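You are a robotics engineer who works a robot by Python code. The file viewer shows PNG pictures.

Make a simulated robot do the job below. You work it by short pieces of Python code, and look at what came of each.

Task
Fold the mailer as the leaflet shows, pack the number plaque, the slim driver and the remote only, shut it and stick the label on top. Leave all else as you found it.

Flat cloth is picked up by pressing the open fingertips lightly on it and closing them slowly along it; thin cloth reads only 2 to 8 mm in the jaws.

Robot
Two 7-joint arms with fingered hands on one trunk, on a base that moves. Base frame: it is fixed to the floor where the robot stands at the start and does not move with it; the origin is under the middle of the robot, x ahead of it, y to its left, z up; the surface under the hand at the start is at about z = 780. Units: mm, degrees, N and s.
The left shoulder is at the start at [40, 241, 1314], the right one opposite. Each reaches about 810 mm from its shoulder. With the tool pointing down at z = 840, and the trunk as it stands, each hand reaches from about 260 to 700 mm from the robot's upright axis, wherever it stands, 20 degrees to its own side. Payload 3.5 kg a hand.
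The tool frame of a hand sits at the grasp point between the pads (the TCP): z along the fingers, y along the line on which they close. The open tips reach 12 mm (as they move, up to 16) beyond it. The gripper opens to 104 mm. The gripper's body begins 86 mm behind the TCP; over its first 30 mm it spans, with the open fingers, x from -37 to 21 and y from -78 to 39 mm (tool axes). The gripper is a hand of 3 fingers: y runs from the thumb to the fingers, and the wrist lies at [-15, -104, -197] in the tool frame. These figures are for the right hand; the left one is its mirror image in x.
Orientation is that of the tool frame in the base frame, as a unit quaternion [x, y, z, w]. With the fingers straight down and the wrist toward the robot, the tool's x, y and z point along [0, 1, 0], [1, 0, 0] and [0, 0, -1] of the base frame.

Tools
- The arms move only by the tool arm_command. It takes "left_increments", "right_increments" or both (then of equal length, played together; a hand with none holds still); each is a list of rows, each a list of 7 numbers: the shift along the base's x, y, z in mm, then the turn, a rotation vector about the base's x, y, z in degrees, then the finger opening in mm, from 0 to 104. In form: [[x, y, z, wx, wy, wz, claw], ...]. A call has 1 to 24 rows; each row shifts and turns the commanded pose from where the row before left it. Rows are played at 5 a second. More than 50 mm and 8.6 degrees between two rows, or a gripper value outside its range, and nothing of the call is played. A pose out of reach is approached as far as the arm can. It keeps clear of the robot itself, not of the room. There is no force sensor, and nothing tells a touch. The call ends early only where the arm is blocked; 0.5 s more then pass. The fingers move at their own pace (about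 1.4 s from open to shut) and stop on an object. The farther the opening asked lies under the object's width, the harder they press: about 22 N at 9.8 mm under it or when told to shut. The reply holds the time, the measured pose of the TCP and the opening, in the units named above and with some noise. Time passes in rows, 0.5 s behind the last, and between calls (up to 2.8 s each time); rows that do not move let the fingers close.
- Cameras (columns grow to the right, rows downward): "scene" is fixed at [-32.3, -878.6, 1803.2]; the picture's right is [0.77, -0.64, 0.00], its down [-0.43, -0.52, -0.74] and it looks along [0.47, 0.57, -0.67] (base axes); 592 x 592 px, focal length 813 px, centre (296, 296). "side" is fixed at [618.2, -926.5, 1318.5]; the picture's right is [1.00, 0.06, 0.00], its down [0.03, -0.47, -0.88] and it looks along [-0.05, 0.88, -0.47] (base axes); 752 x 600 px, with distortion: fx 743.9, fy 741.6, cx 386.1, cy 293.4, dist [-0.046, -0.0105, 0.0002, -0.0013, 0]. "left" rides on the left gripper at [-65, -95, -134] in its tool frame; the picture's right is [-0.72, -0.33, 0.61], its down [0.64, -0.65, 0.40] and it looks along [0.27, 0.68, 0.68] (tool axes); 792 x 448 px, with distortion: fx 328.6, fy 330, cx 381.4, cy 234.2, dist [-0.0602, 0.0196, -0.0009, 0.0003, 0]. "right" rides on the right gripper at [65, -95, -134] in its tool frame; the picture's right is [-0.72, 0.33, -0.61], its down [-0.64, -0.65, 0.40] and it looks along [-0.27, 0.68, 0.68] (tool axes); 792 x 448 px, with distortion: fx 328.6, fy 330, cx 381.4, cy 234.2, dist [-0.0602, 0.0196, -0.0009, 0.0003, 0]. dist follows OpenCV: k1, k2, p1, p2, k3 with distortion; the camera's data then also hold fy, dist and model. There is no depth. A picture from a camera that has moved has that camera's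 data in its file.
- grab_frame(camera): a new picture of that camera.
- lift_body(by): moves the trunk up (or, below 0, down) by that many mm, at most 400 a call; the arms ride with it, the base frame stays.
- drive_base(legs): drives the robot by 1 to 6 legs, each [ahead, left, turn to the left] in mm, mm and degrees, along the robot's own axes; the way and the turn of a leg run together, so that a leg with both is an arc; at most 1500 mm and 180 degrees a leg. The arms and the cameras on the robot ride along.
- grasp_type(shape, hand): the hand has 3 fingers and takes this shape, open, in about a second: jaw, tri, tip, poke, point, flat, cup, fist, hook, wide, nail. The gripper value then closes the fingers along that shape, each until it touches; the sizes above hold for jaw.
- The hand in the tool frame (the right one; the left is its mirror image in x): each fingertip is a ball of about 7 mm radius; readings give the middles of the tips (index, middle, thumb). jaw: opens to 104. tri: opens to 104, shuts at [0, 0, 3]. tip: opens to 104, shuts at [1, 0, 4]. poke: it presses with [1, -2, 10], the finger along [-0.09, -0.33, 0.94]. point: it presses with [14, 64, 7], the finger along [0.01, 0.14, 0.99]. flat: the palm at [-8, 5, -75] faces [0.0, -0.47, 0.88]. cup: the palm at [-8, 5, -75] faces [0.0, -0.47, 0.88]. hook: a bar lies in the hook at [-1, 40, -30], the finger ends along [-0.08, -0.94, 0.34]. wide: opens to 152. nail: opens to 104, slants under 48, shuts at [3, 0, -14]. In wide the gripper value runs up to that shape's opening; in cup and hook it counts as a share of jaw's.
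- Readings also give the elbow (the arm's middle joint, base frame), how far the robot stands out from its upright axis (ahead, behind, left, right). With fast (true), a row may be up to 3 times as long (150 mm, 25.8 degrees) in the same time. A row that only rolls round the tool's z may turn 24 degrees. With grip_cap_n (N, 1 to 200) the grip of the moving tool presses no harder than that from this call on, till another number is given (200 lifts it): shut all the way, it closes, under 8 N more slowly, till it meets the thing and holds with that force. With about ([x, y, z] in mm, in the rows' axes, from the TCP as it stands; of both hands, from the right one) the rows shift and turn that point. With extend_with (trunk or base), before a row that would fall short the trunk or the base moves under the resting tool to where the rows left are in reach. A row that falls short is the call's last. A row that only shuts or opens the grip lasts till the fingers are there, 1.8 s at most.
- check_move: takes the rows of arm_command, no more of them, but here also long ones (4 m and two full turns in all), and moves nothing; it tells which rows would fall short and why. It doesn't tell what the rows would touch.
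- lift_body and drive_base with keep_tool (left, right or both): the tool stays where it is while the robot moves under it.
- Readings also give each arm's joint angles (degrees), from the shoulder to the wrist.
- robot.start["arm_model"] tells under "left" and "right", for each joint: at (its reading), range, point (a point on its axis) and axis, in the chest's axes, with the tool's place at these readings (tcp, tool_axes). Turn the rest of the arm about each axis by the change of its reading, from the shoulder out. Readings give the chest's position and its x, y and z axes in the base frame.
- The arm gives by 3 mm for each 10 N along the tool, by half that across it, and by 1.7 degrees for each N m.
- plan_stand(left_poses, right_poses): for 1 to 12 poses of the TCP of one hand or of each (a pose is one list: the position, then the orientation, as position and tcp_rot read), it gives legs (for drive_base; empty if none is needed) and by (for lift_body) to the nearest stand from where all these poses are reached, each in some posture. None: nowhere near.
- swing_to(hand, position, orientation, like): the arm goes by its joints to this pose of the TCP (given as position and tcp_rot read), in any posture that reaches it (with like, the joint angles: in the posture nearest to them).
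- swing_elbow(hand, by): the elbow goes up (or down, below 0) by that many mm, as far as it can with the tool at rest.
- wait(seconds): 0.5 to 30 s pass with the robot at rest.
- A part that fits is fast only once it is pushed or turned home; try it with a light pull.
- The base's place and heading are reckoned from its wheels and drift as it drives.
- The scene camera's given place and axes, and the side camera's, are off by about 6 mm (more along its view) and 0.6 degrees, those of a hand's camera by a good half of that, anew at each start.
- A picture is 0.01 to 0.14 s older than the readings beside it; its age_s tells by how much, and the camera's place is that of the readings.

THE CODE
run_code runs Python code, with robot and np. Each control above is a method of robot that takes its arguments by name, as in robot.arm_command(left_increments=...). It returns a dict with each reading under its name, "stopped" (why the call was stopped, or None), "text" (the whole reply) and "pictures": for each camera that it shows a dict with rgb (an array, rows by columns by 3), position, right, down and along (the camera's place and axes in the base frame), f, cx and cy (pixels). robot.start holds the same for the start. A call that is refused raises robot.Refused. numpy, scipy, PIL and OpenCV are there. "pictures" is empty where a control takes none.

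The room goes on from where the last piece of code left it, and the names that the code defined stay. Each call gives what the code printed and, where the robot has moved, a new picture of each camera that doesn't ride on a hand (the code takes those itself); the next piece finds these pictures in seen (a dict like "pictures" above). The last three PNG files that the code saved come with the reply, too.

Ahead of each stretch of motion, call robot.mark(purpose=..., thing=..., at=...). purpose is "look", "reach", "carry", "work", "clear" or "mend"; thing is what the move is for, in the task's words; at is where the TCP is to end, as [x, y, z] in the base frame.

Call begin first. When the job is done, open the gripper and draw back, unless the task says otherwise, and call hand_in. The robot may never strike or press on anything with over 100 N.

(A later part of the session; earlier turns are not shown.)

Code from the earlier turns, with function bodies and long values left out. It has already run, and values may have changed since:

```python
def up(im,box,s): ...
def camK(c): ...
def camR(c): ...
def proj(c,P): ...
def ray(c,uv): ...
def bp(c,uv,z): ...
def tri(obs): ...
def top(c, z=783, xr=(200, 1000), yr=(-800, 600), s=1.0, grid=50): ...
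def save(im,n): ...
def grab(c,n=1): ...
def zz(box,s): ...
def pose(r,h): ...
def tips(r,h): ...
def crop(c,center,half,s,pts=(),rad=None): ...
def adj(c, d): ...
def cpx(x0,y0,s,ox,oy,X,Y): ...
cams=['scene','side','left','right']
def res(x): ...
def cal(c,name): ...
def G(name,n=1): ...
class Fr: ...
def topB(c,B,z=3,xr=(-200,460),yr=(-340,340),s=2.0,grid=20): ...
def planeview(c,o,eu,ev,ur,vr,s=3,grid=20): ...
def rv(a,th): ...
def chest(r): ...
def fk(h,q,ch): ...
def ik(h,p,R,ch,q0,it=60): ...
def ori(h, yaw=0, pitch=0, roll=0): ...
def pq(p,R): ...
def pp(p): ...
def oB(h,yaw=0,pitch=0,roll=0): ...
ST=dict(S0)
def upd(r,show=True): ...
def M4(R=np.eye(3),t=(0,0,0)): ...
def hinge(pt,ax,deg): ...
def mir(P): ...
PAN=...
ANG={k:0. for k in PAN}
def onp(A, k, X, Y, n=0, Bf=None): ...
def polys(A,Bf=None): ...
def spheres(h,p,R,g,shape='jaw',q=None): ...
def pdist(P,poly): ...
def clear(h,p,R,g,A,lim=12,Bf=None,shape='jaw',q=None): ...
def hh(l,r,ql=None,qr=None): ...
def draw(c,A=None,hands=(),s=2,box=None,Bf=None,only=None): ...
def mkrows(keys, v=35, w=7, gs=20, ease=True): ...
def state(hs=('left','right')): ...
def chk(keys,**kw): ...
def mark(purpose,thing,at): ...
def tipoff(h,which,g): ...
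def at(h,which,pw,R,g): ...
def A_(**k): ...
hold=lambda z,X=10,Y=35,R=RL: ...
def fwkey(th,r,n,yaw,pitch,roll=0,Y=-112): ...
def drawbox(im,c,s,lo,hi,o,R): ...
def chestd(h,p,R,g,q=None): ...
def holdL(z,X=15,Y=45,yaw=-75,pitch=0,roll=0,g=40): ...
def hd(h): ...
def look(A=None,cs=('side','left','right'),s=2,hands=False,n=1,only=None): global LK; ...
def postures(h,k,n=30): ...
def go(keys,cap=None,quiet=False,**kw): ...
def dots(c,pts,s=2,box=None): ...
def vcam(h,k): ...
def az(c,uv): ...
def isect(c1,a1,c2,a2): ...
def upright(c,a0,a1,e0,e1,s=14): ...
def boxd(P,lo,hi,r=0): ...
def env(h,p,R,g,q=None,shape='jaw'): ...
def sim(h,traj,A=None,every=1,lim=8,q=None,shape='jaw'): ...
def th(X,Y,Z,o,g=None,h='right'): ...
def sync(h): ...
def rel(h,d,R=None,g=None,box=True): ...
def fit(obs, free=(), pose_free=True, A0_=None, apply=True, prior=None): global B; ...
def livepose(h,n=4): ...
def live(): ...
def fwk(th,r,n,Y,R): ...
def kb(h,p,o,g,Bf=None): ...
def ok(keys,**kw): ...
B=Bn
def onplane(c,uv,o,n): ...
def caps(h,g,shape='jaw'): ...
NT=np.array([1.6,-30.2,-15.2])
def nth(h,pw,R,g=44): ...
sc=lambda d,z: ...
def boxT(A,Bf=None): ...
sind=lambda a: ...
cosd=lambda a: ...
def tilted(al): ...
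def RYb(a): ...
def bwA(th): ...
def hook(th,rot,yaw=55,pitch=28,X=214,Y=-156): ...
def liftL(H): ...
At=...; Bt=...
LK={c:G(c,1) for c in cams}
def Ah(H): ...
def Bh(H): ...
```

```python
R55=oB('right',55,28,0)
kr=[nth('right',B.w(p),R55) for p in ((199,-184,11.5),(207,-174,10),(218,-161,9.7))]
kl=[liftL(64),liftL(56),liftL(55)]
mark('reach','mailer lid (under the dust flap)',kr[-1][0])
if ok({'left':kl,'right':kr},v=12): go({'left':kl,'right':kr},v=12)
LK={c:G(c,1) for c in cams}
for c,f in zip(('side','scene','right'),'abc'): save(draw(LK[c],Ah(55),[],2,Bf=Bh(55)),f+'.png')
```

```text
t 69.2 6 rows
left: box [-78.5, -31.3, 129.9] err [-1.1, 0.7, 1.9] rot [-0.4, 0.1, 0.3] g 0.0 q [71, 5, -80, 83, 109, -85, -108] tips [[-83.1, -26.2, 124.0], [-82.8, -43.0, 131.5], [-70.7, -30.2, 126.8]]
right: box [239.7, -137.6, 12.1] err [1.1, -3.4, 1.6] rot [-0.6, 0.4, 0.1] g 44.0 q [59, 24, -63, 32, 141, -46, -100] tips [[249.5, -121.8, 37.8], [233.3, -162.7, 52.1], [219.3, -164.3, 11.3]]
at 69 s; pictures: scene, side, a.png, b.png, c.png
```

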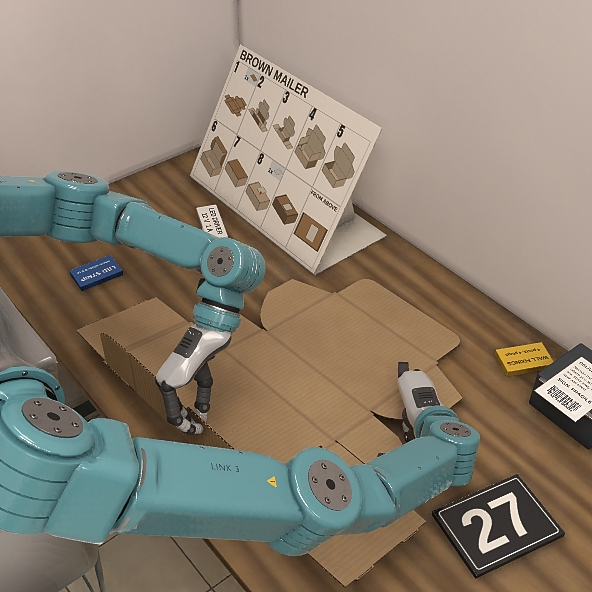

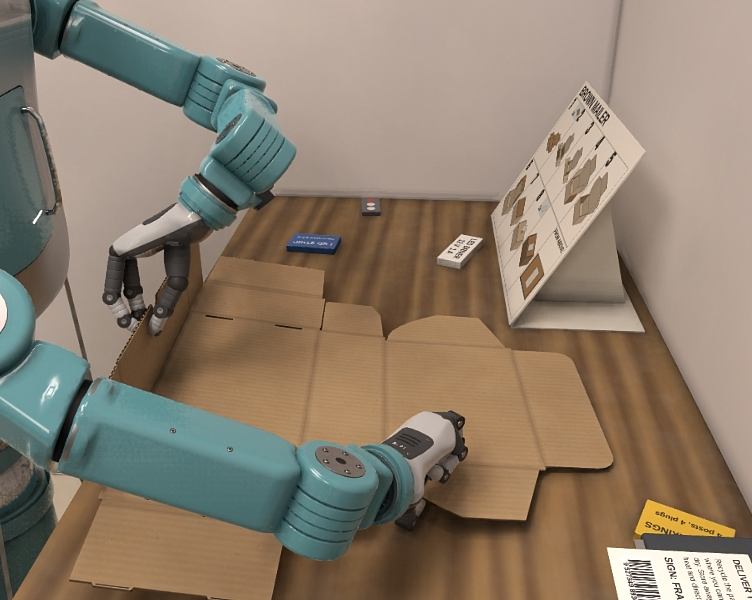

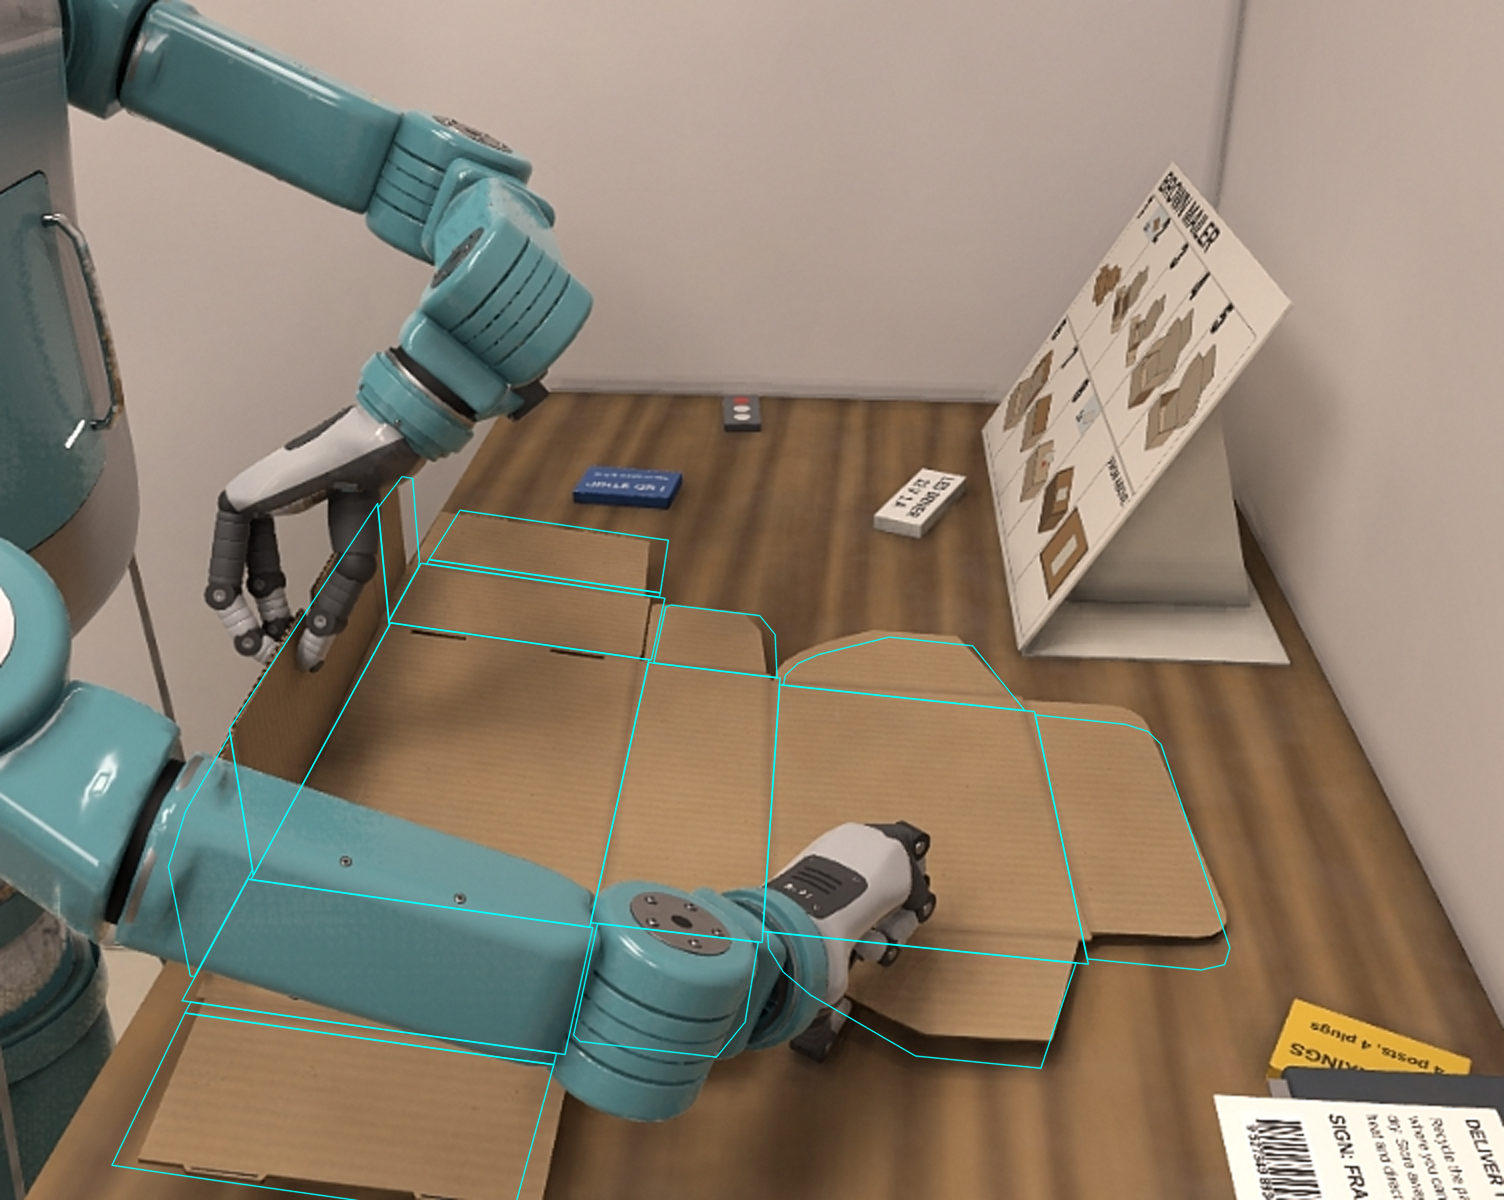

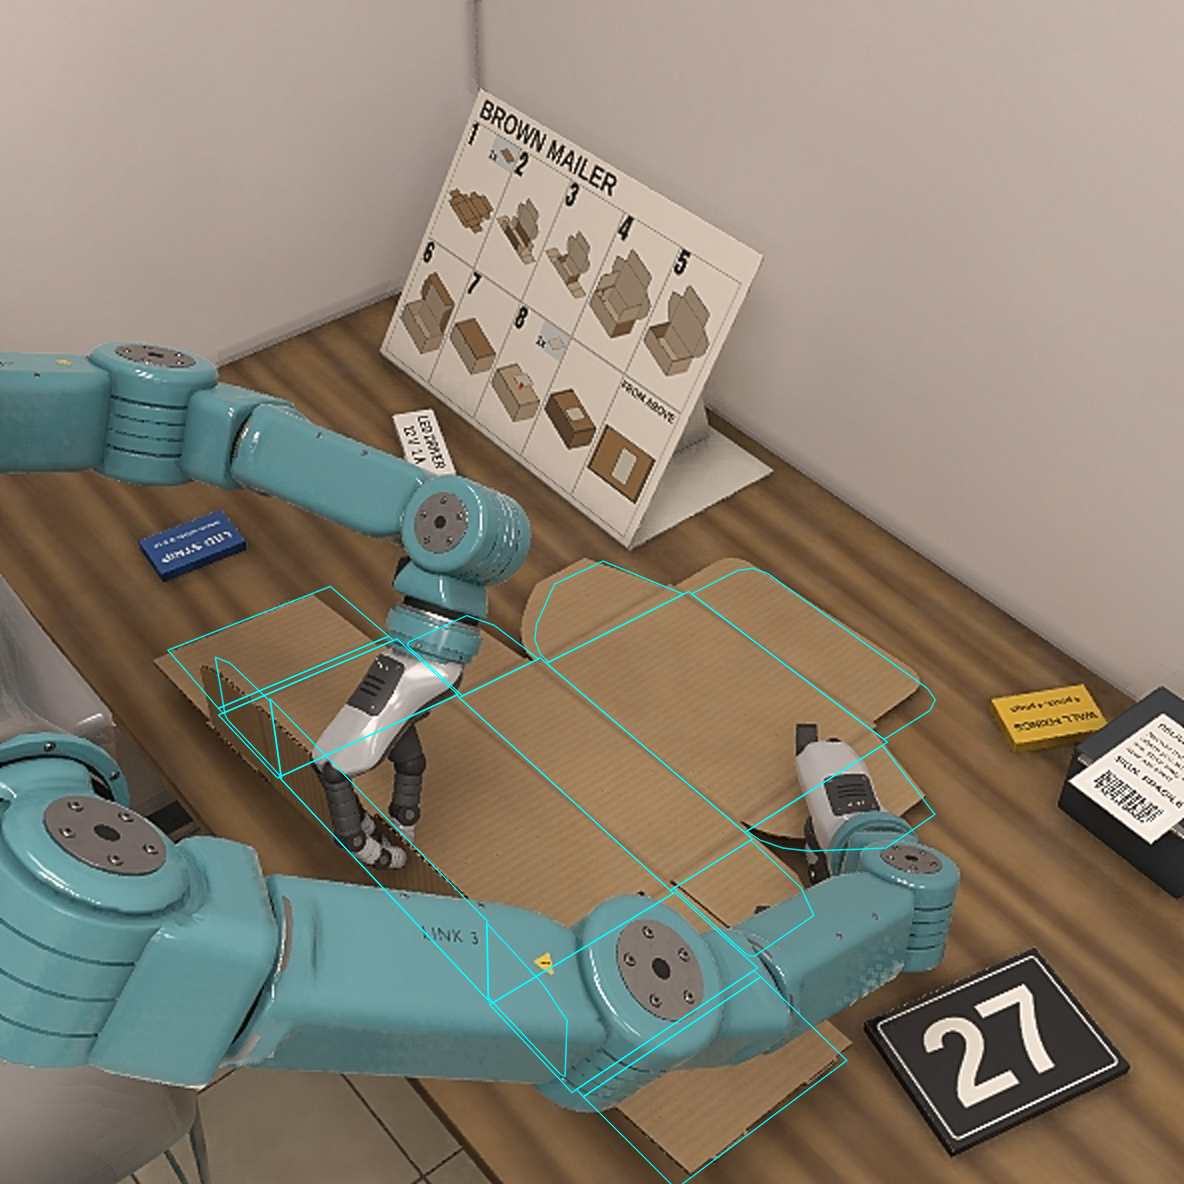

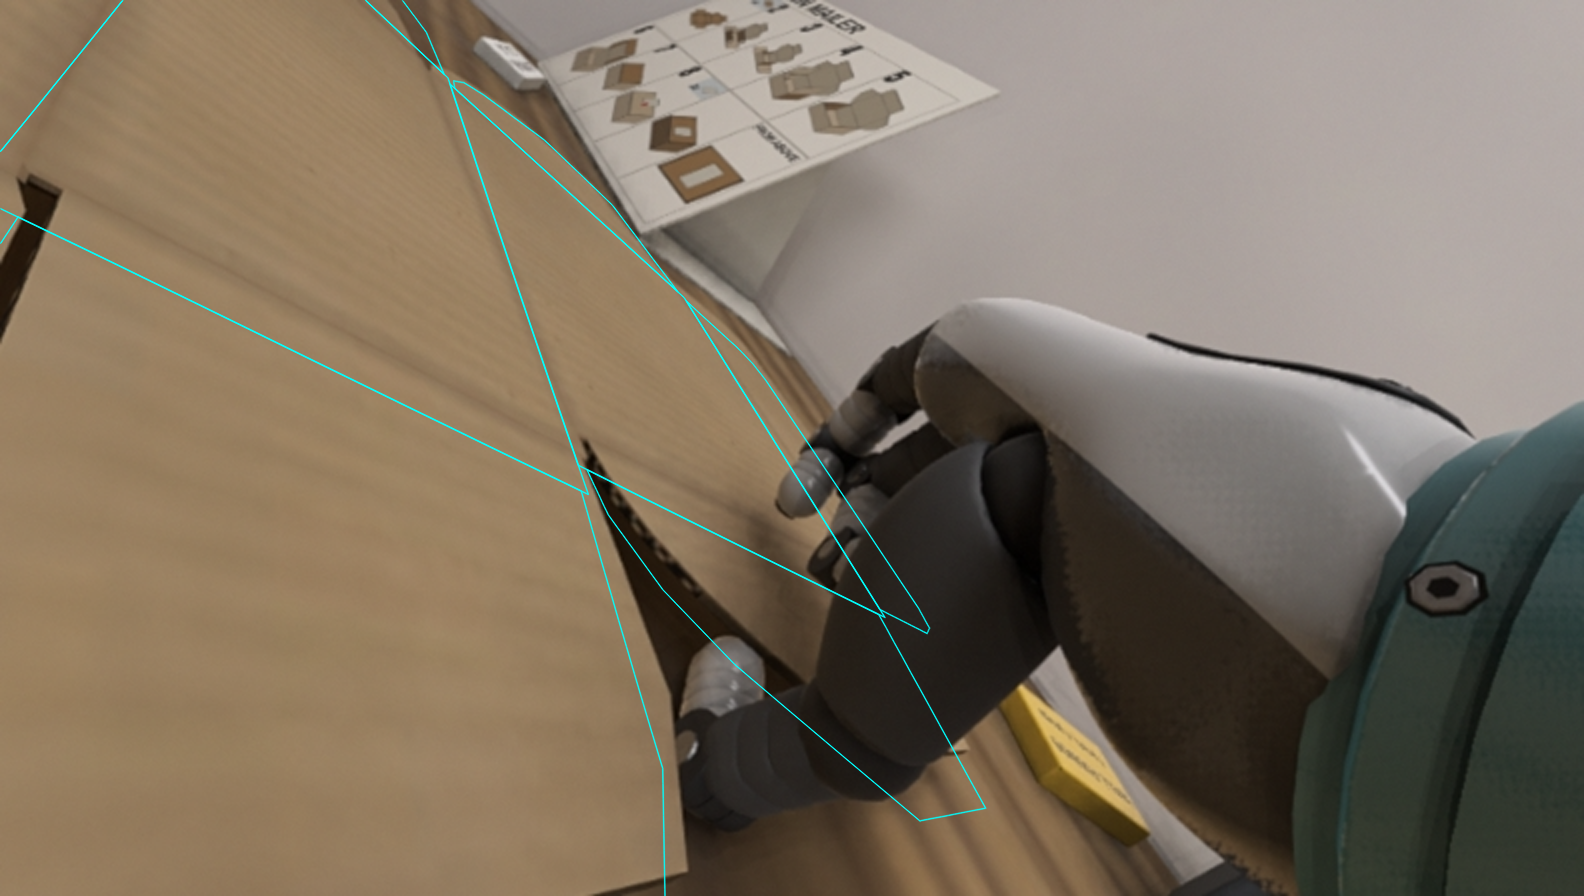

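```python
z2=lambda X,Y:((X+.5)/2-.5,(Y+.5)/2-.5)
obs=[('side','dr',309.5,-202,1.5,z2(1048,1039)),('side','dr',250,-202,1.5,z2(929,1035)),('side','dl',250,202,1.5,z2(872,630)),('side','dl',309.5,202,1.5,z2(957,636)),
('side','il',81,314.5,1.5,z2(649,540)),('side','ir',-81,-314.5,1.5,z2(139,1160)),('side','base',-64,127.4,1.5,z2(412,631)),('side','base',64,127.4,1.5,z2(603,657)),
('scene','il',-81,314.5,1.5,z2(156,661)),('scene','il',81,314.5,1.5,z2(314,595)),('scene','ir',-81,-314.5,1.5,z2(690,1172)),('scene','ir',81,-314.5,1.5,z2(850,1043)),('scene','dl',250,202,1.5,z2(585,559)),
('right','lid',176,-122,1.5,z2(585,440)),('right','bw',88,-130.5,1.5,z2(45,178))]
Bt,At2=fit(obs,free=('base','dz','rx','bw','lid'),A0_=Ah(55),apply=False)
print([pp(B.l(onp(At2,'dr',x,y,0,Bt))) for x,y in ((186,-152),(200,-167),(250,-202),(211,-160))], pp(B.l(onp(At2,'ebr',169,-188,0,Bt))))
print(clear('right',*pose(ST,'right'),44,At2,lim=10,Bf=Bt,shape='nail',q=ST['right_joint angles']))
for c,f in zip(('side','left','right'),'abc'): save(draw(LK[c],At2,[],2,Bf=Bt),f+'.png')
```

```text
pose [401.2, -216.5, 3.4] {'base': 8.2, 'dz': 31.6, 'rx': -0.8, 'bw': 1.2, 'lid': 2.7} res [0.4, 2.3, 0.8, 0.5, 0.3, 4.1, 1.1, 0.1, 1.3, 1.0, 2.0, 0.9, 26.6, 0.0, 0.5]
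[[197.1, -144.7, 24.6], [211.8, -159.0, 24.4], [263.2, -191.9, 22.3], [222.4, -151.6, 23.2]] [181.7, -181.4, 25.5]
{'ebr:thumb': 9.8, 'dr:thumb': 2.6, 'dr:index': 9.2, 'table:thumb': 3.2}
at 69 s; pictures: a.png, b.png, c.png
```

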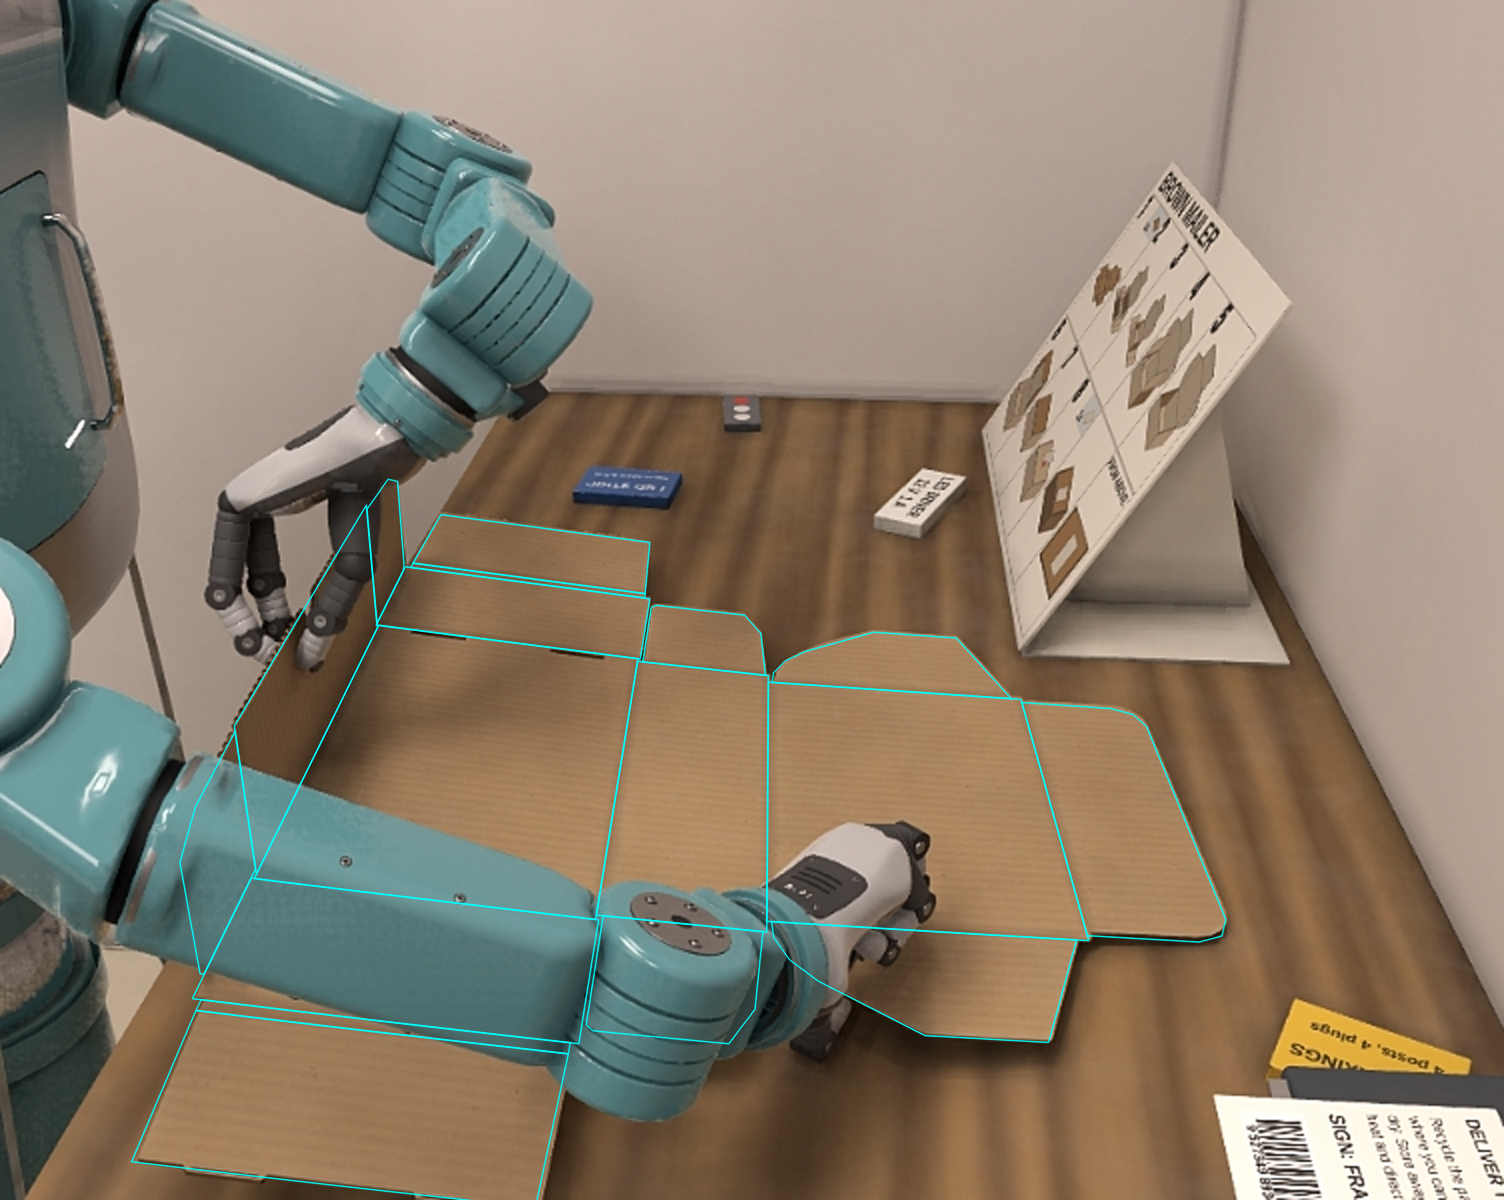

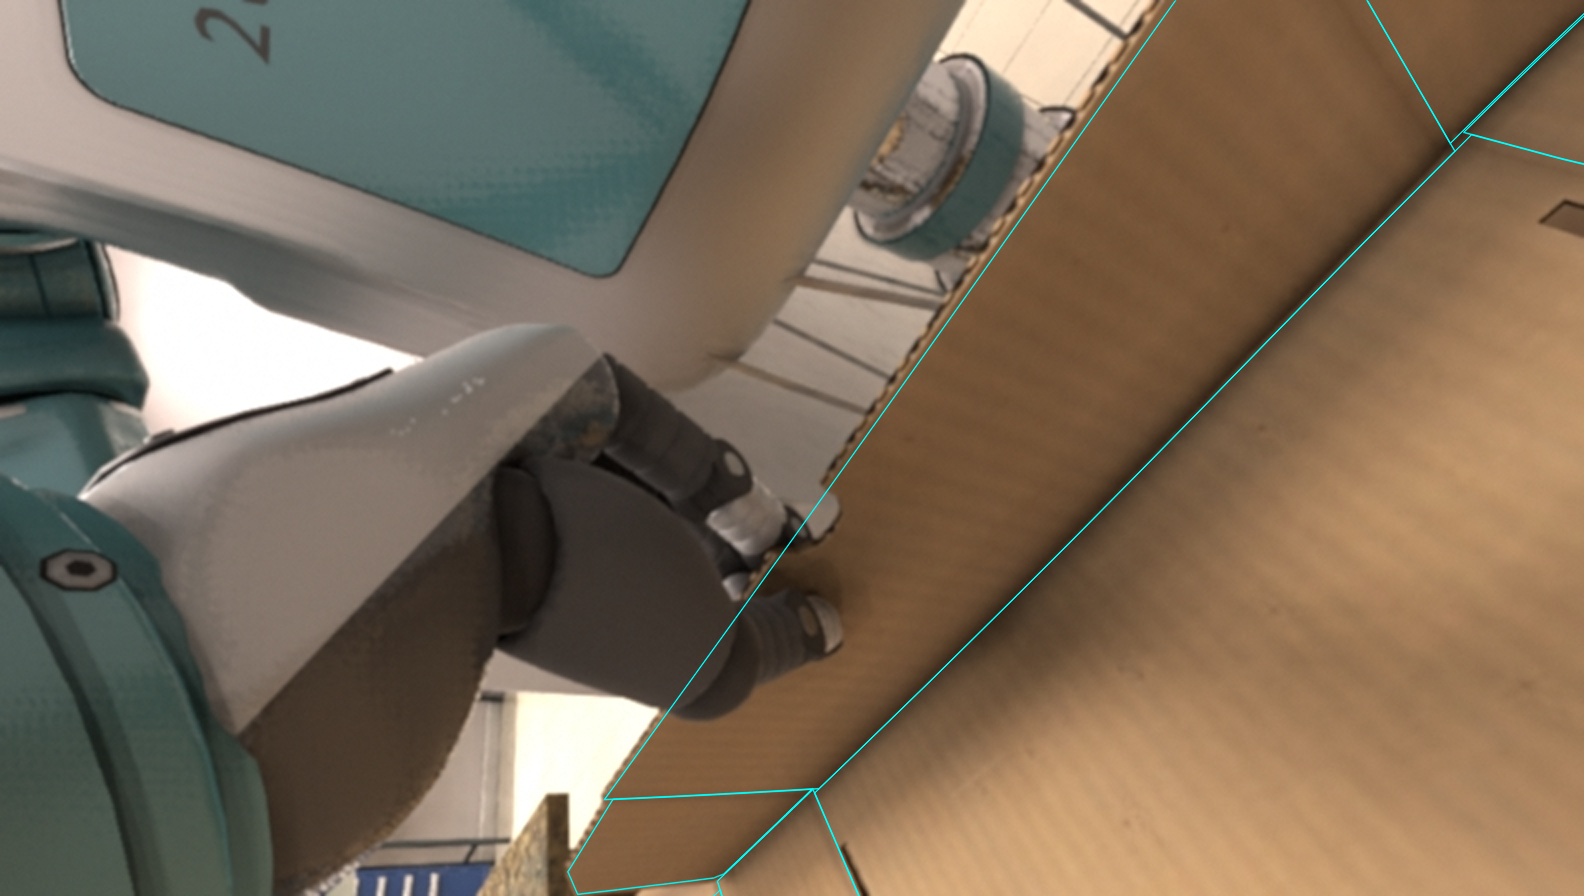

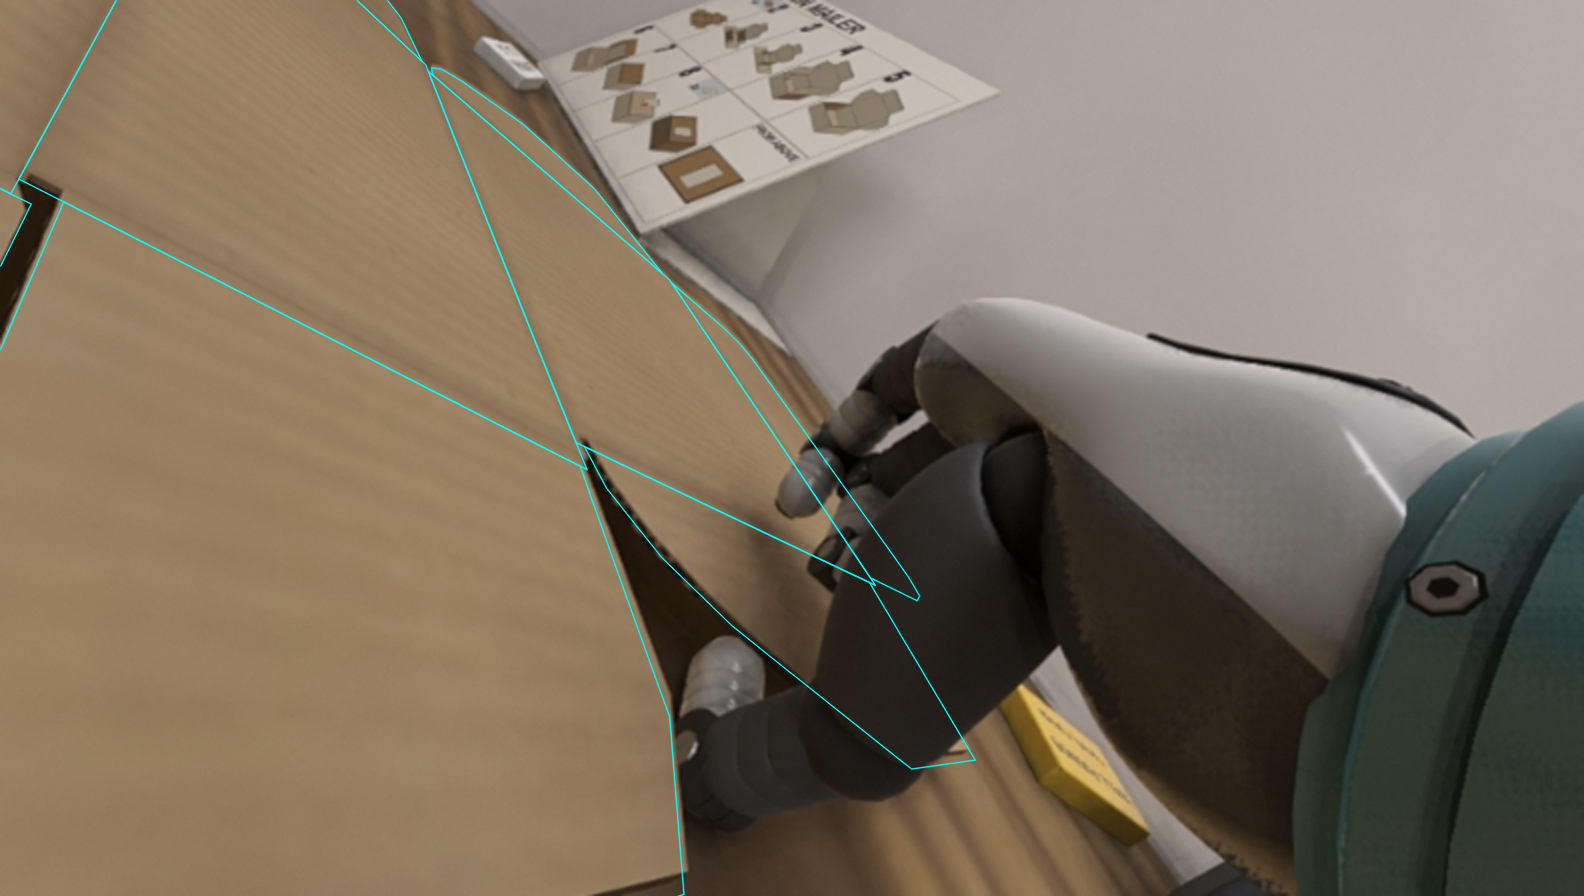

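```python
r=robot.grab_frame(camera='side'); print(r['text'][:1500])
LK={c:G(c,3) for c in cams}
save(draw(LK['side'],None,[],8,box=(370,440,490,550),Bf=Bt),'a.png')
save(draw(LK['scene'],None,[],10,box=(360,370,470,490),Bf=Bt),'b.png')
save(draw(LK['right'],At2,[('right',*pose(ST,'right'),44,'nail')],4,box=(260,140,560,448),Bf=Bt),'c.png')
```

```text
taken
at 69 s; pictures: a.png, b.png, c.png
```

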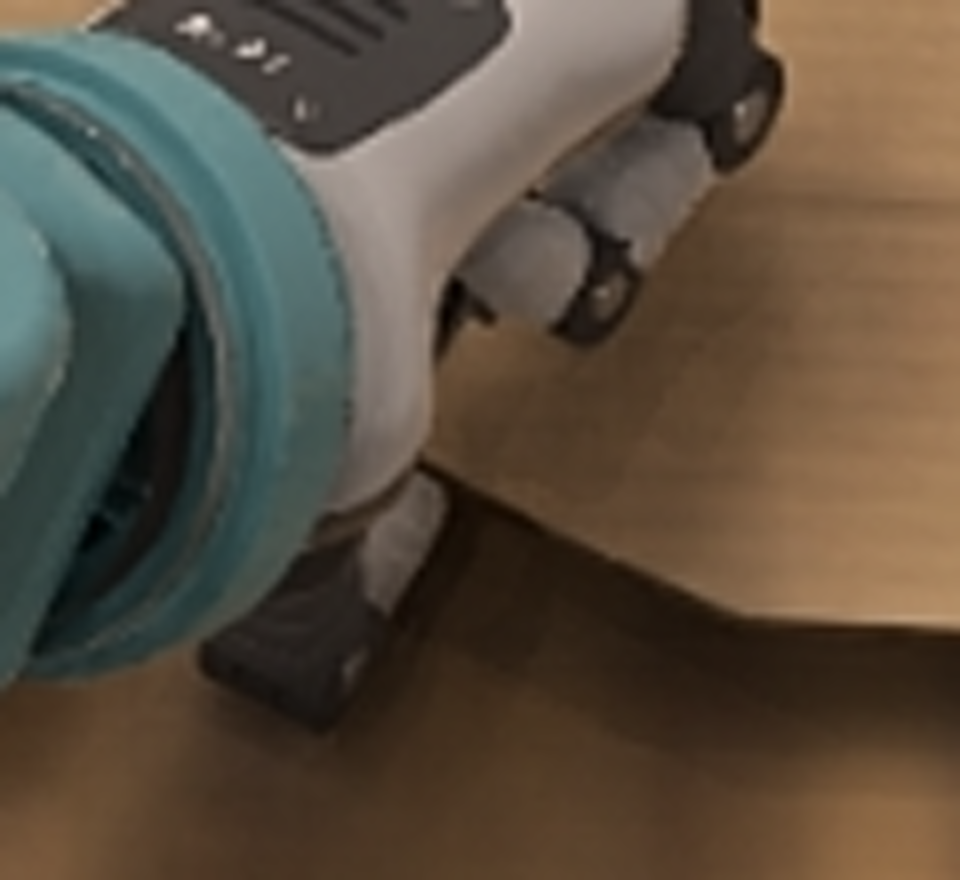

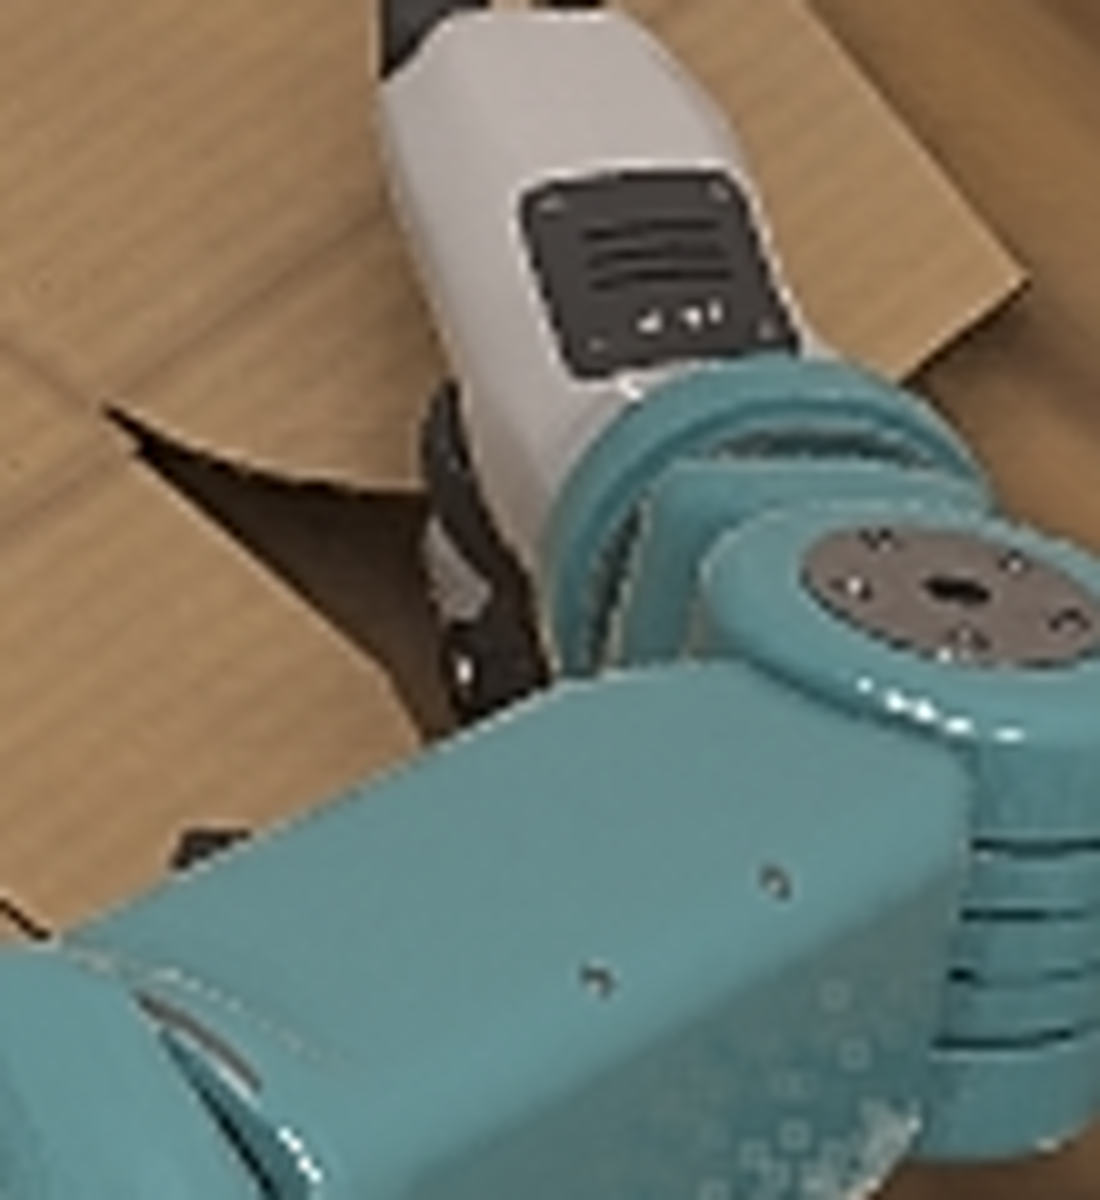

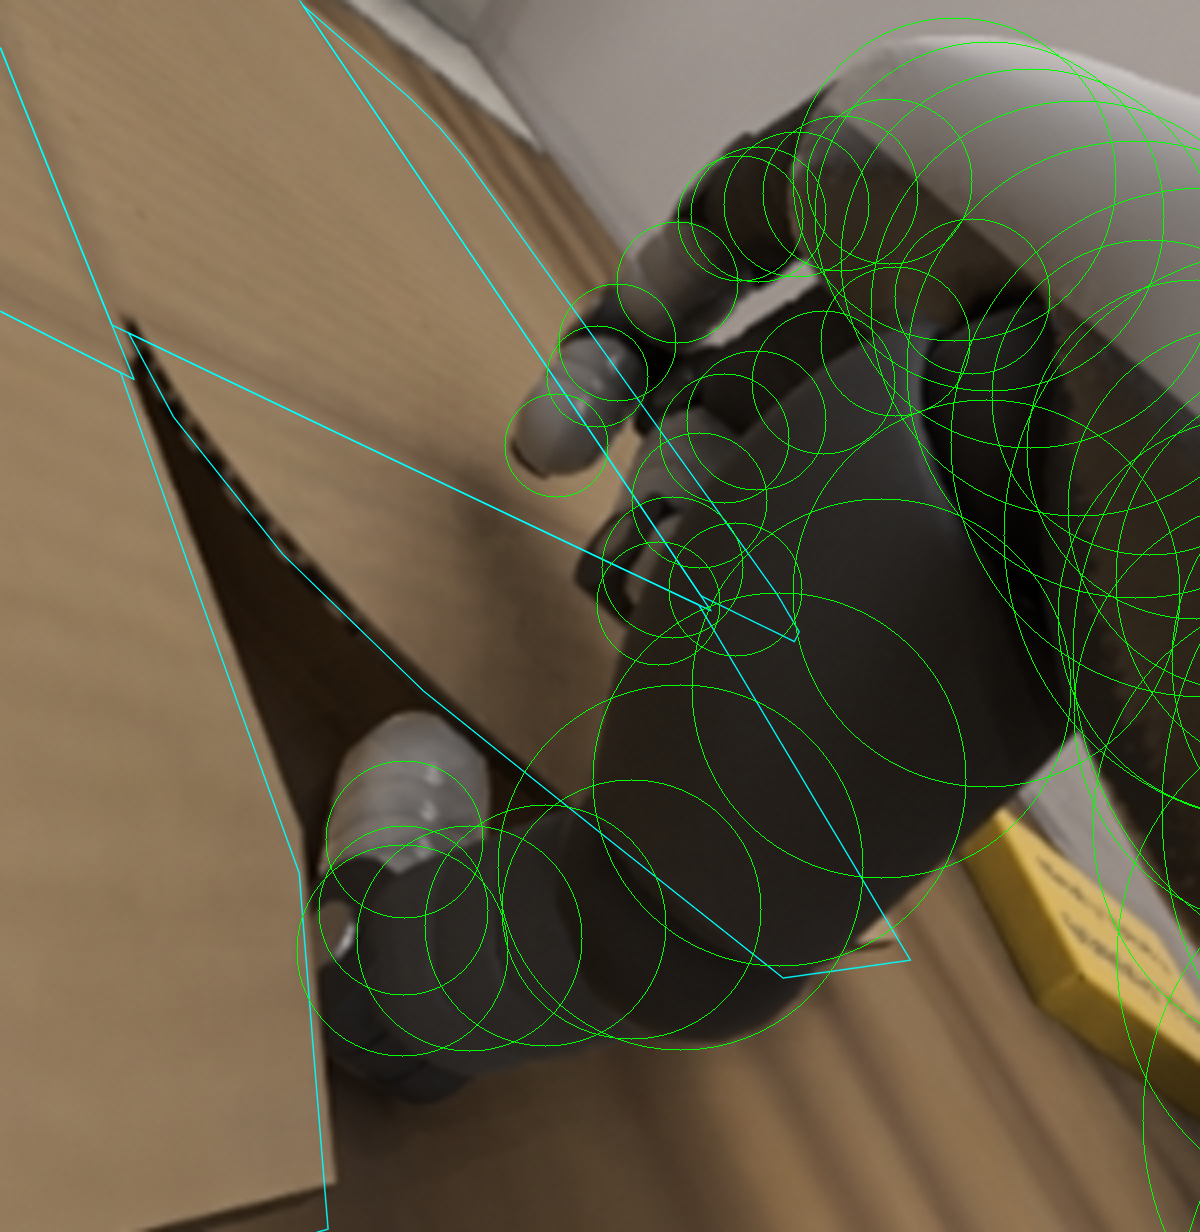

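```python
k=nth('right',B.w((226,-148,10)),R55)
print(pp(B.l(LK['right']['position'])), clear('right',*k,At2,lim=25,Bf=Bt,shape='nail'))
mark('reach','mailer lid (under the dust flap)',k[0])
if ok({'right':[k]},v=8): go({'right':[k]},v=8)
LK={c:G(c,2) for c in cams}
save(draw(LK['side'],At2,[],2,Bf=Bt),'a.png')
save(draw(LK['side'],None,[],8,box=(370,440,490,550),Bf=Bt),'b.png')
save(draw(LK['right'],At2,[],2,Bf=Bt),'c.png')
```

```text
[103.6, -221.2, 89.3] {'lid:index': 9.2, 'lid:middle': 23.6, 'ebr:thumb': 11.4, 'dr:thumb': -1.8, 'dr:index': 10.4, 'dr:middle': 9.8, 'table:thumb': 1.2}
t 70.1 3 rows
left: box [-78.4, -31.3, 130.1] err [-1.0, 0.7, 2.1] rot [-0.4, 0.1, 0.3] g 0.0 q [71, 5, -80, 83, 109, -85, -108] tips [[-83.0, -26.2, 124.2], [-82.7, -43.0, 131.7], [-70.6, -30.2, 127.0]]
right: box [247.1, -123.1, 12.5] err [0.4, -1.8, 1.7] rot [-0.6, 0.2, -0.2] g 44.4 q [60, 20, -63, 27, 140, -46, -100] tips [[256.9, -107.3, 38.2], [240.4, -148.1, 52.5], [226.5, -149.6, 11.6]]
at 70 s; pictures: scene, side, a.png, b.png, c.png
```

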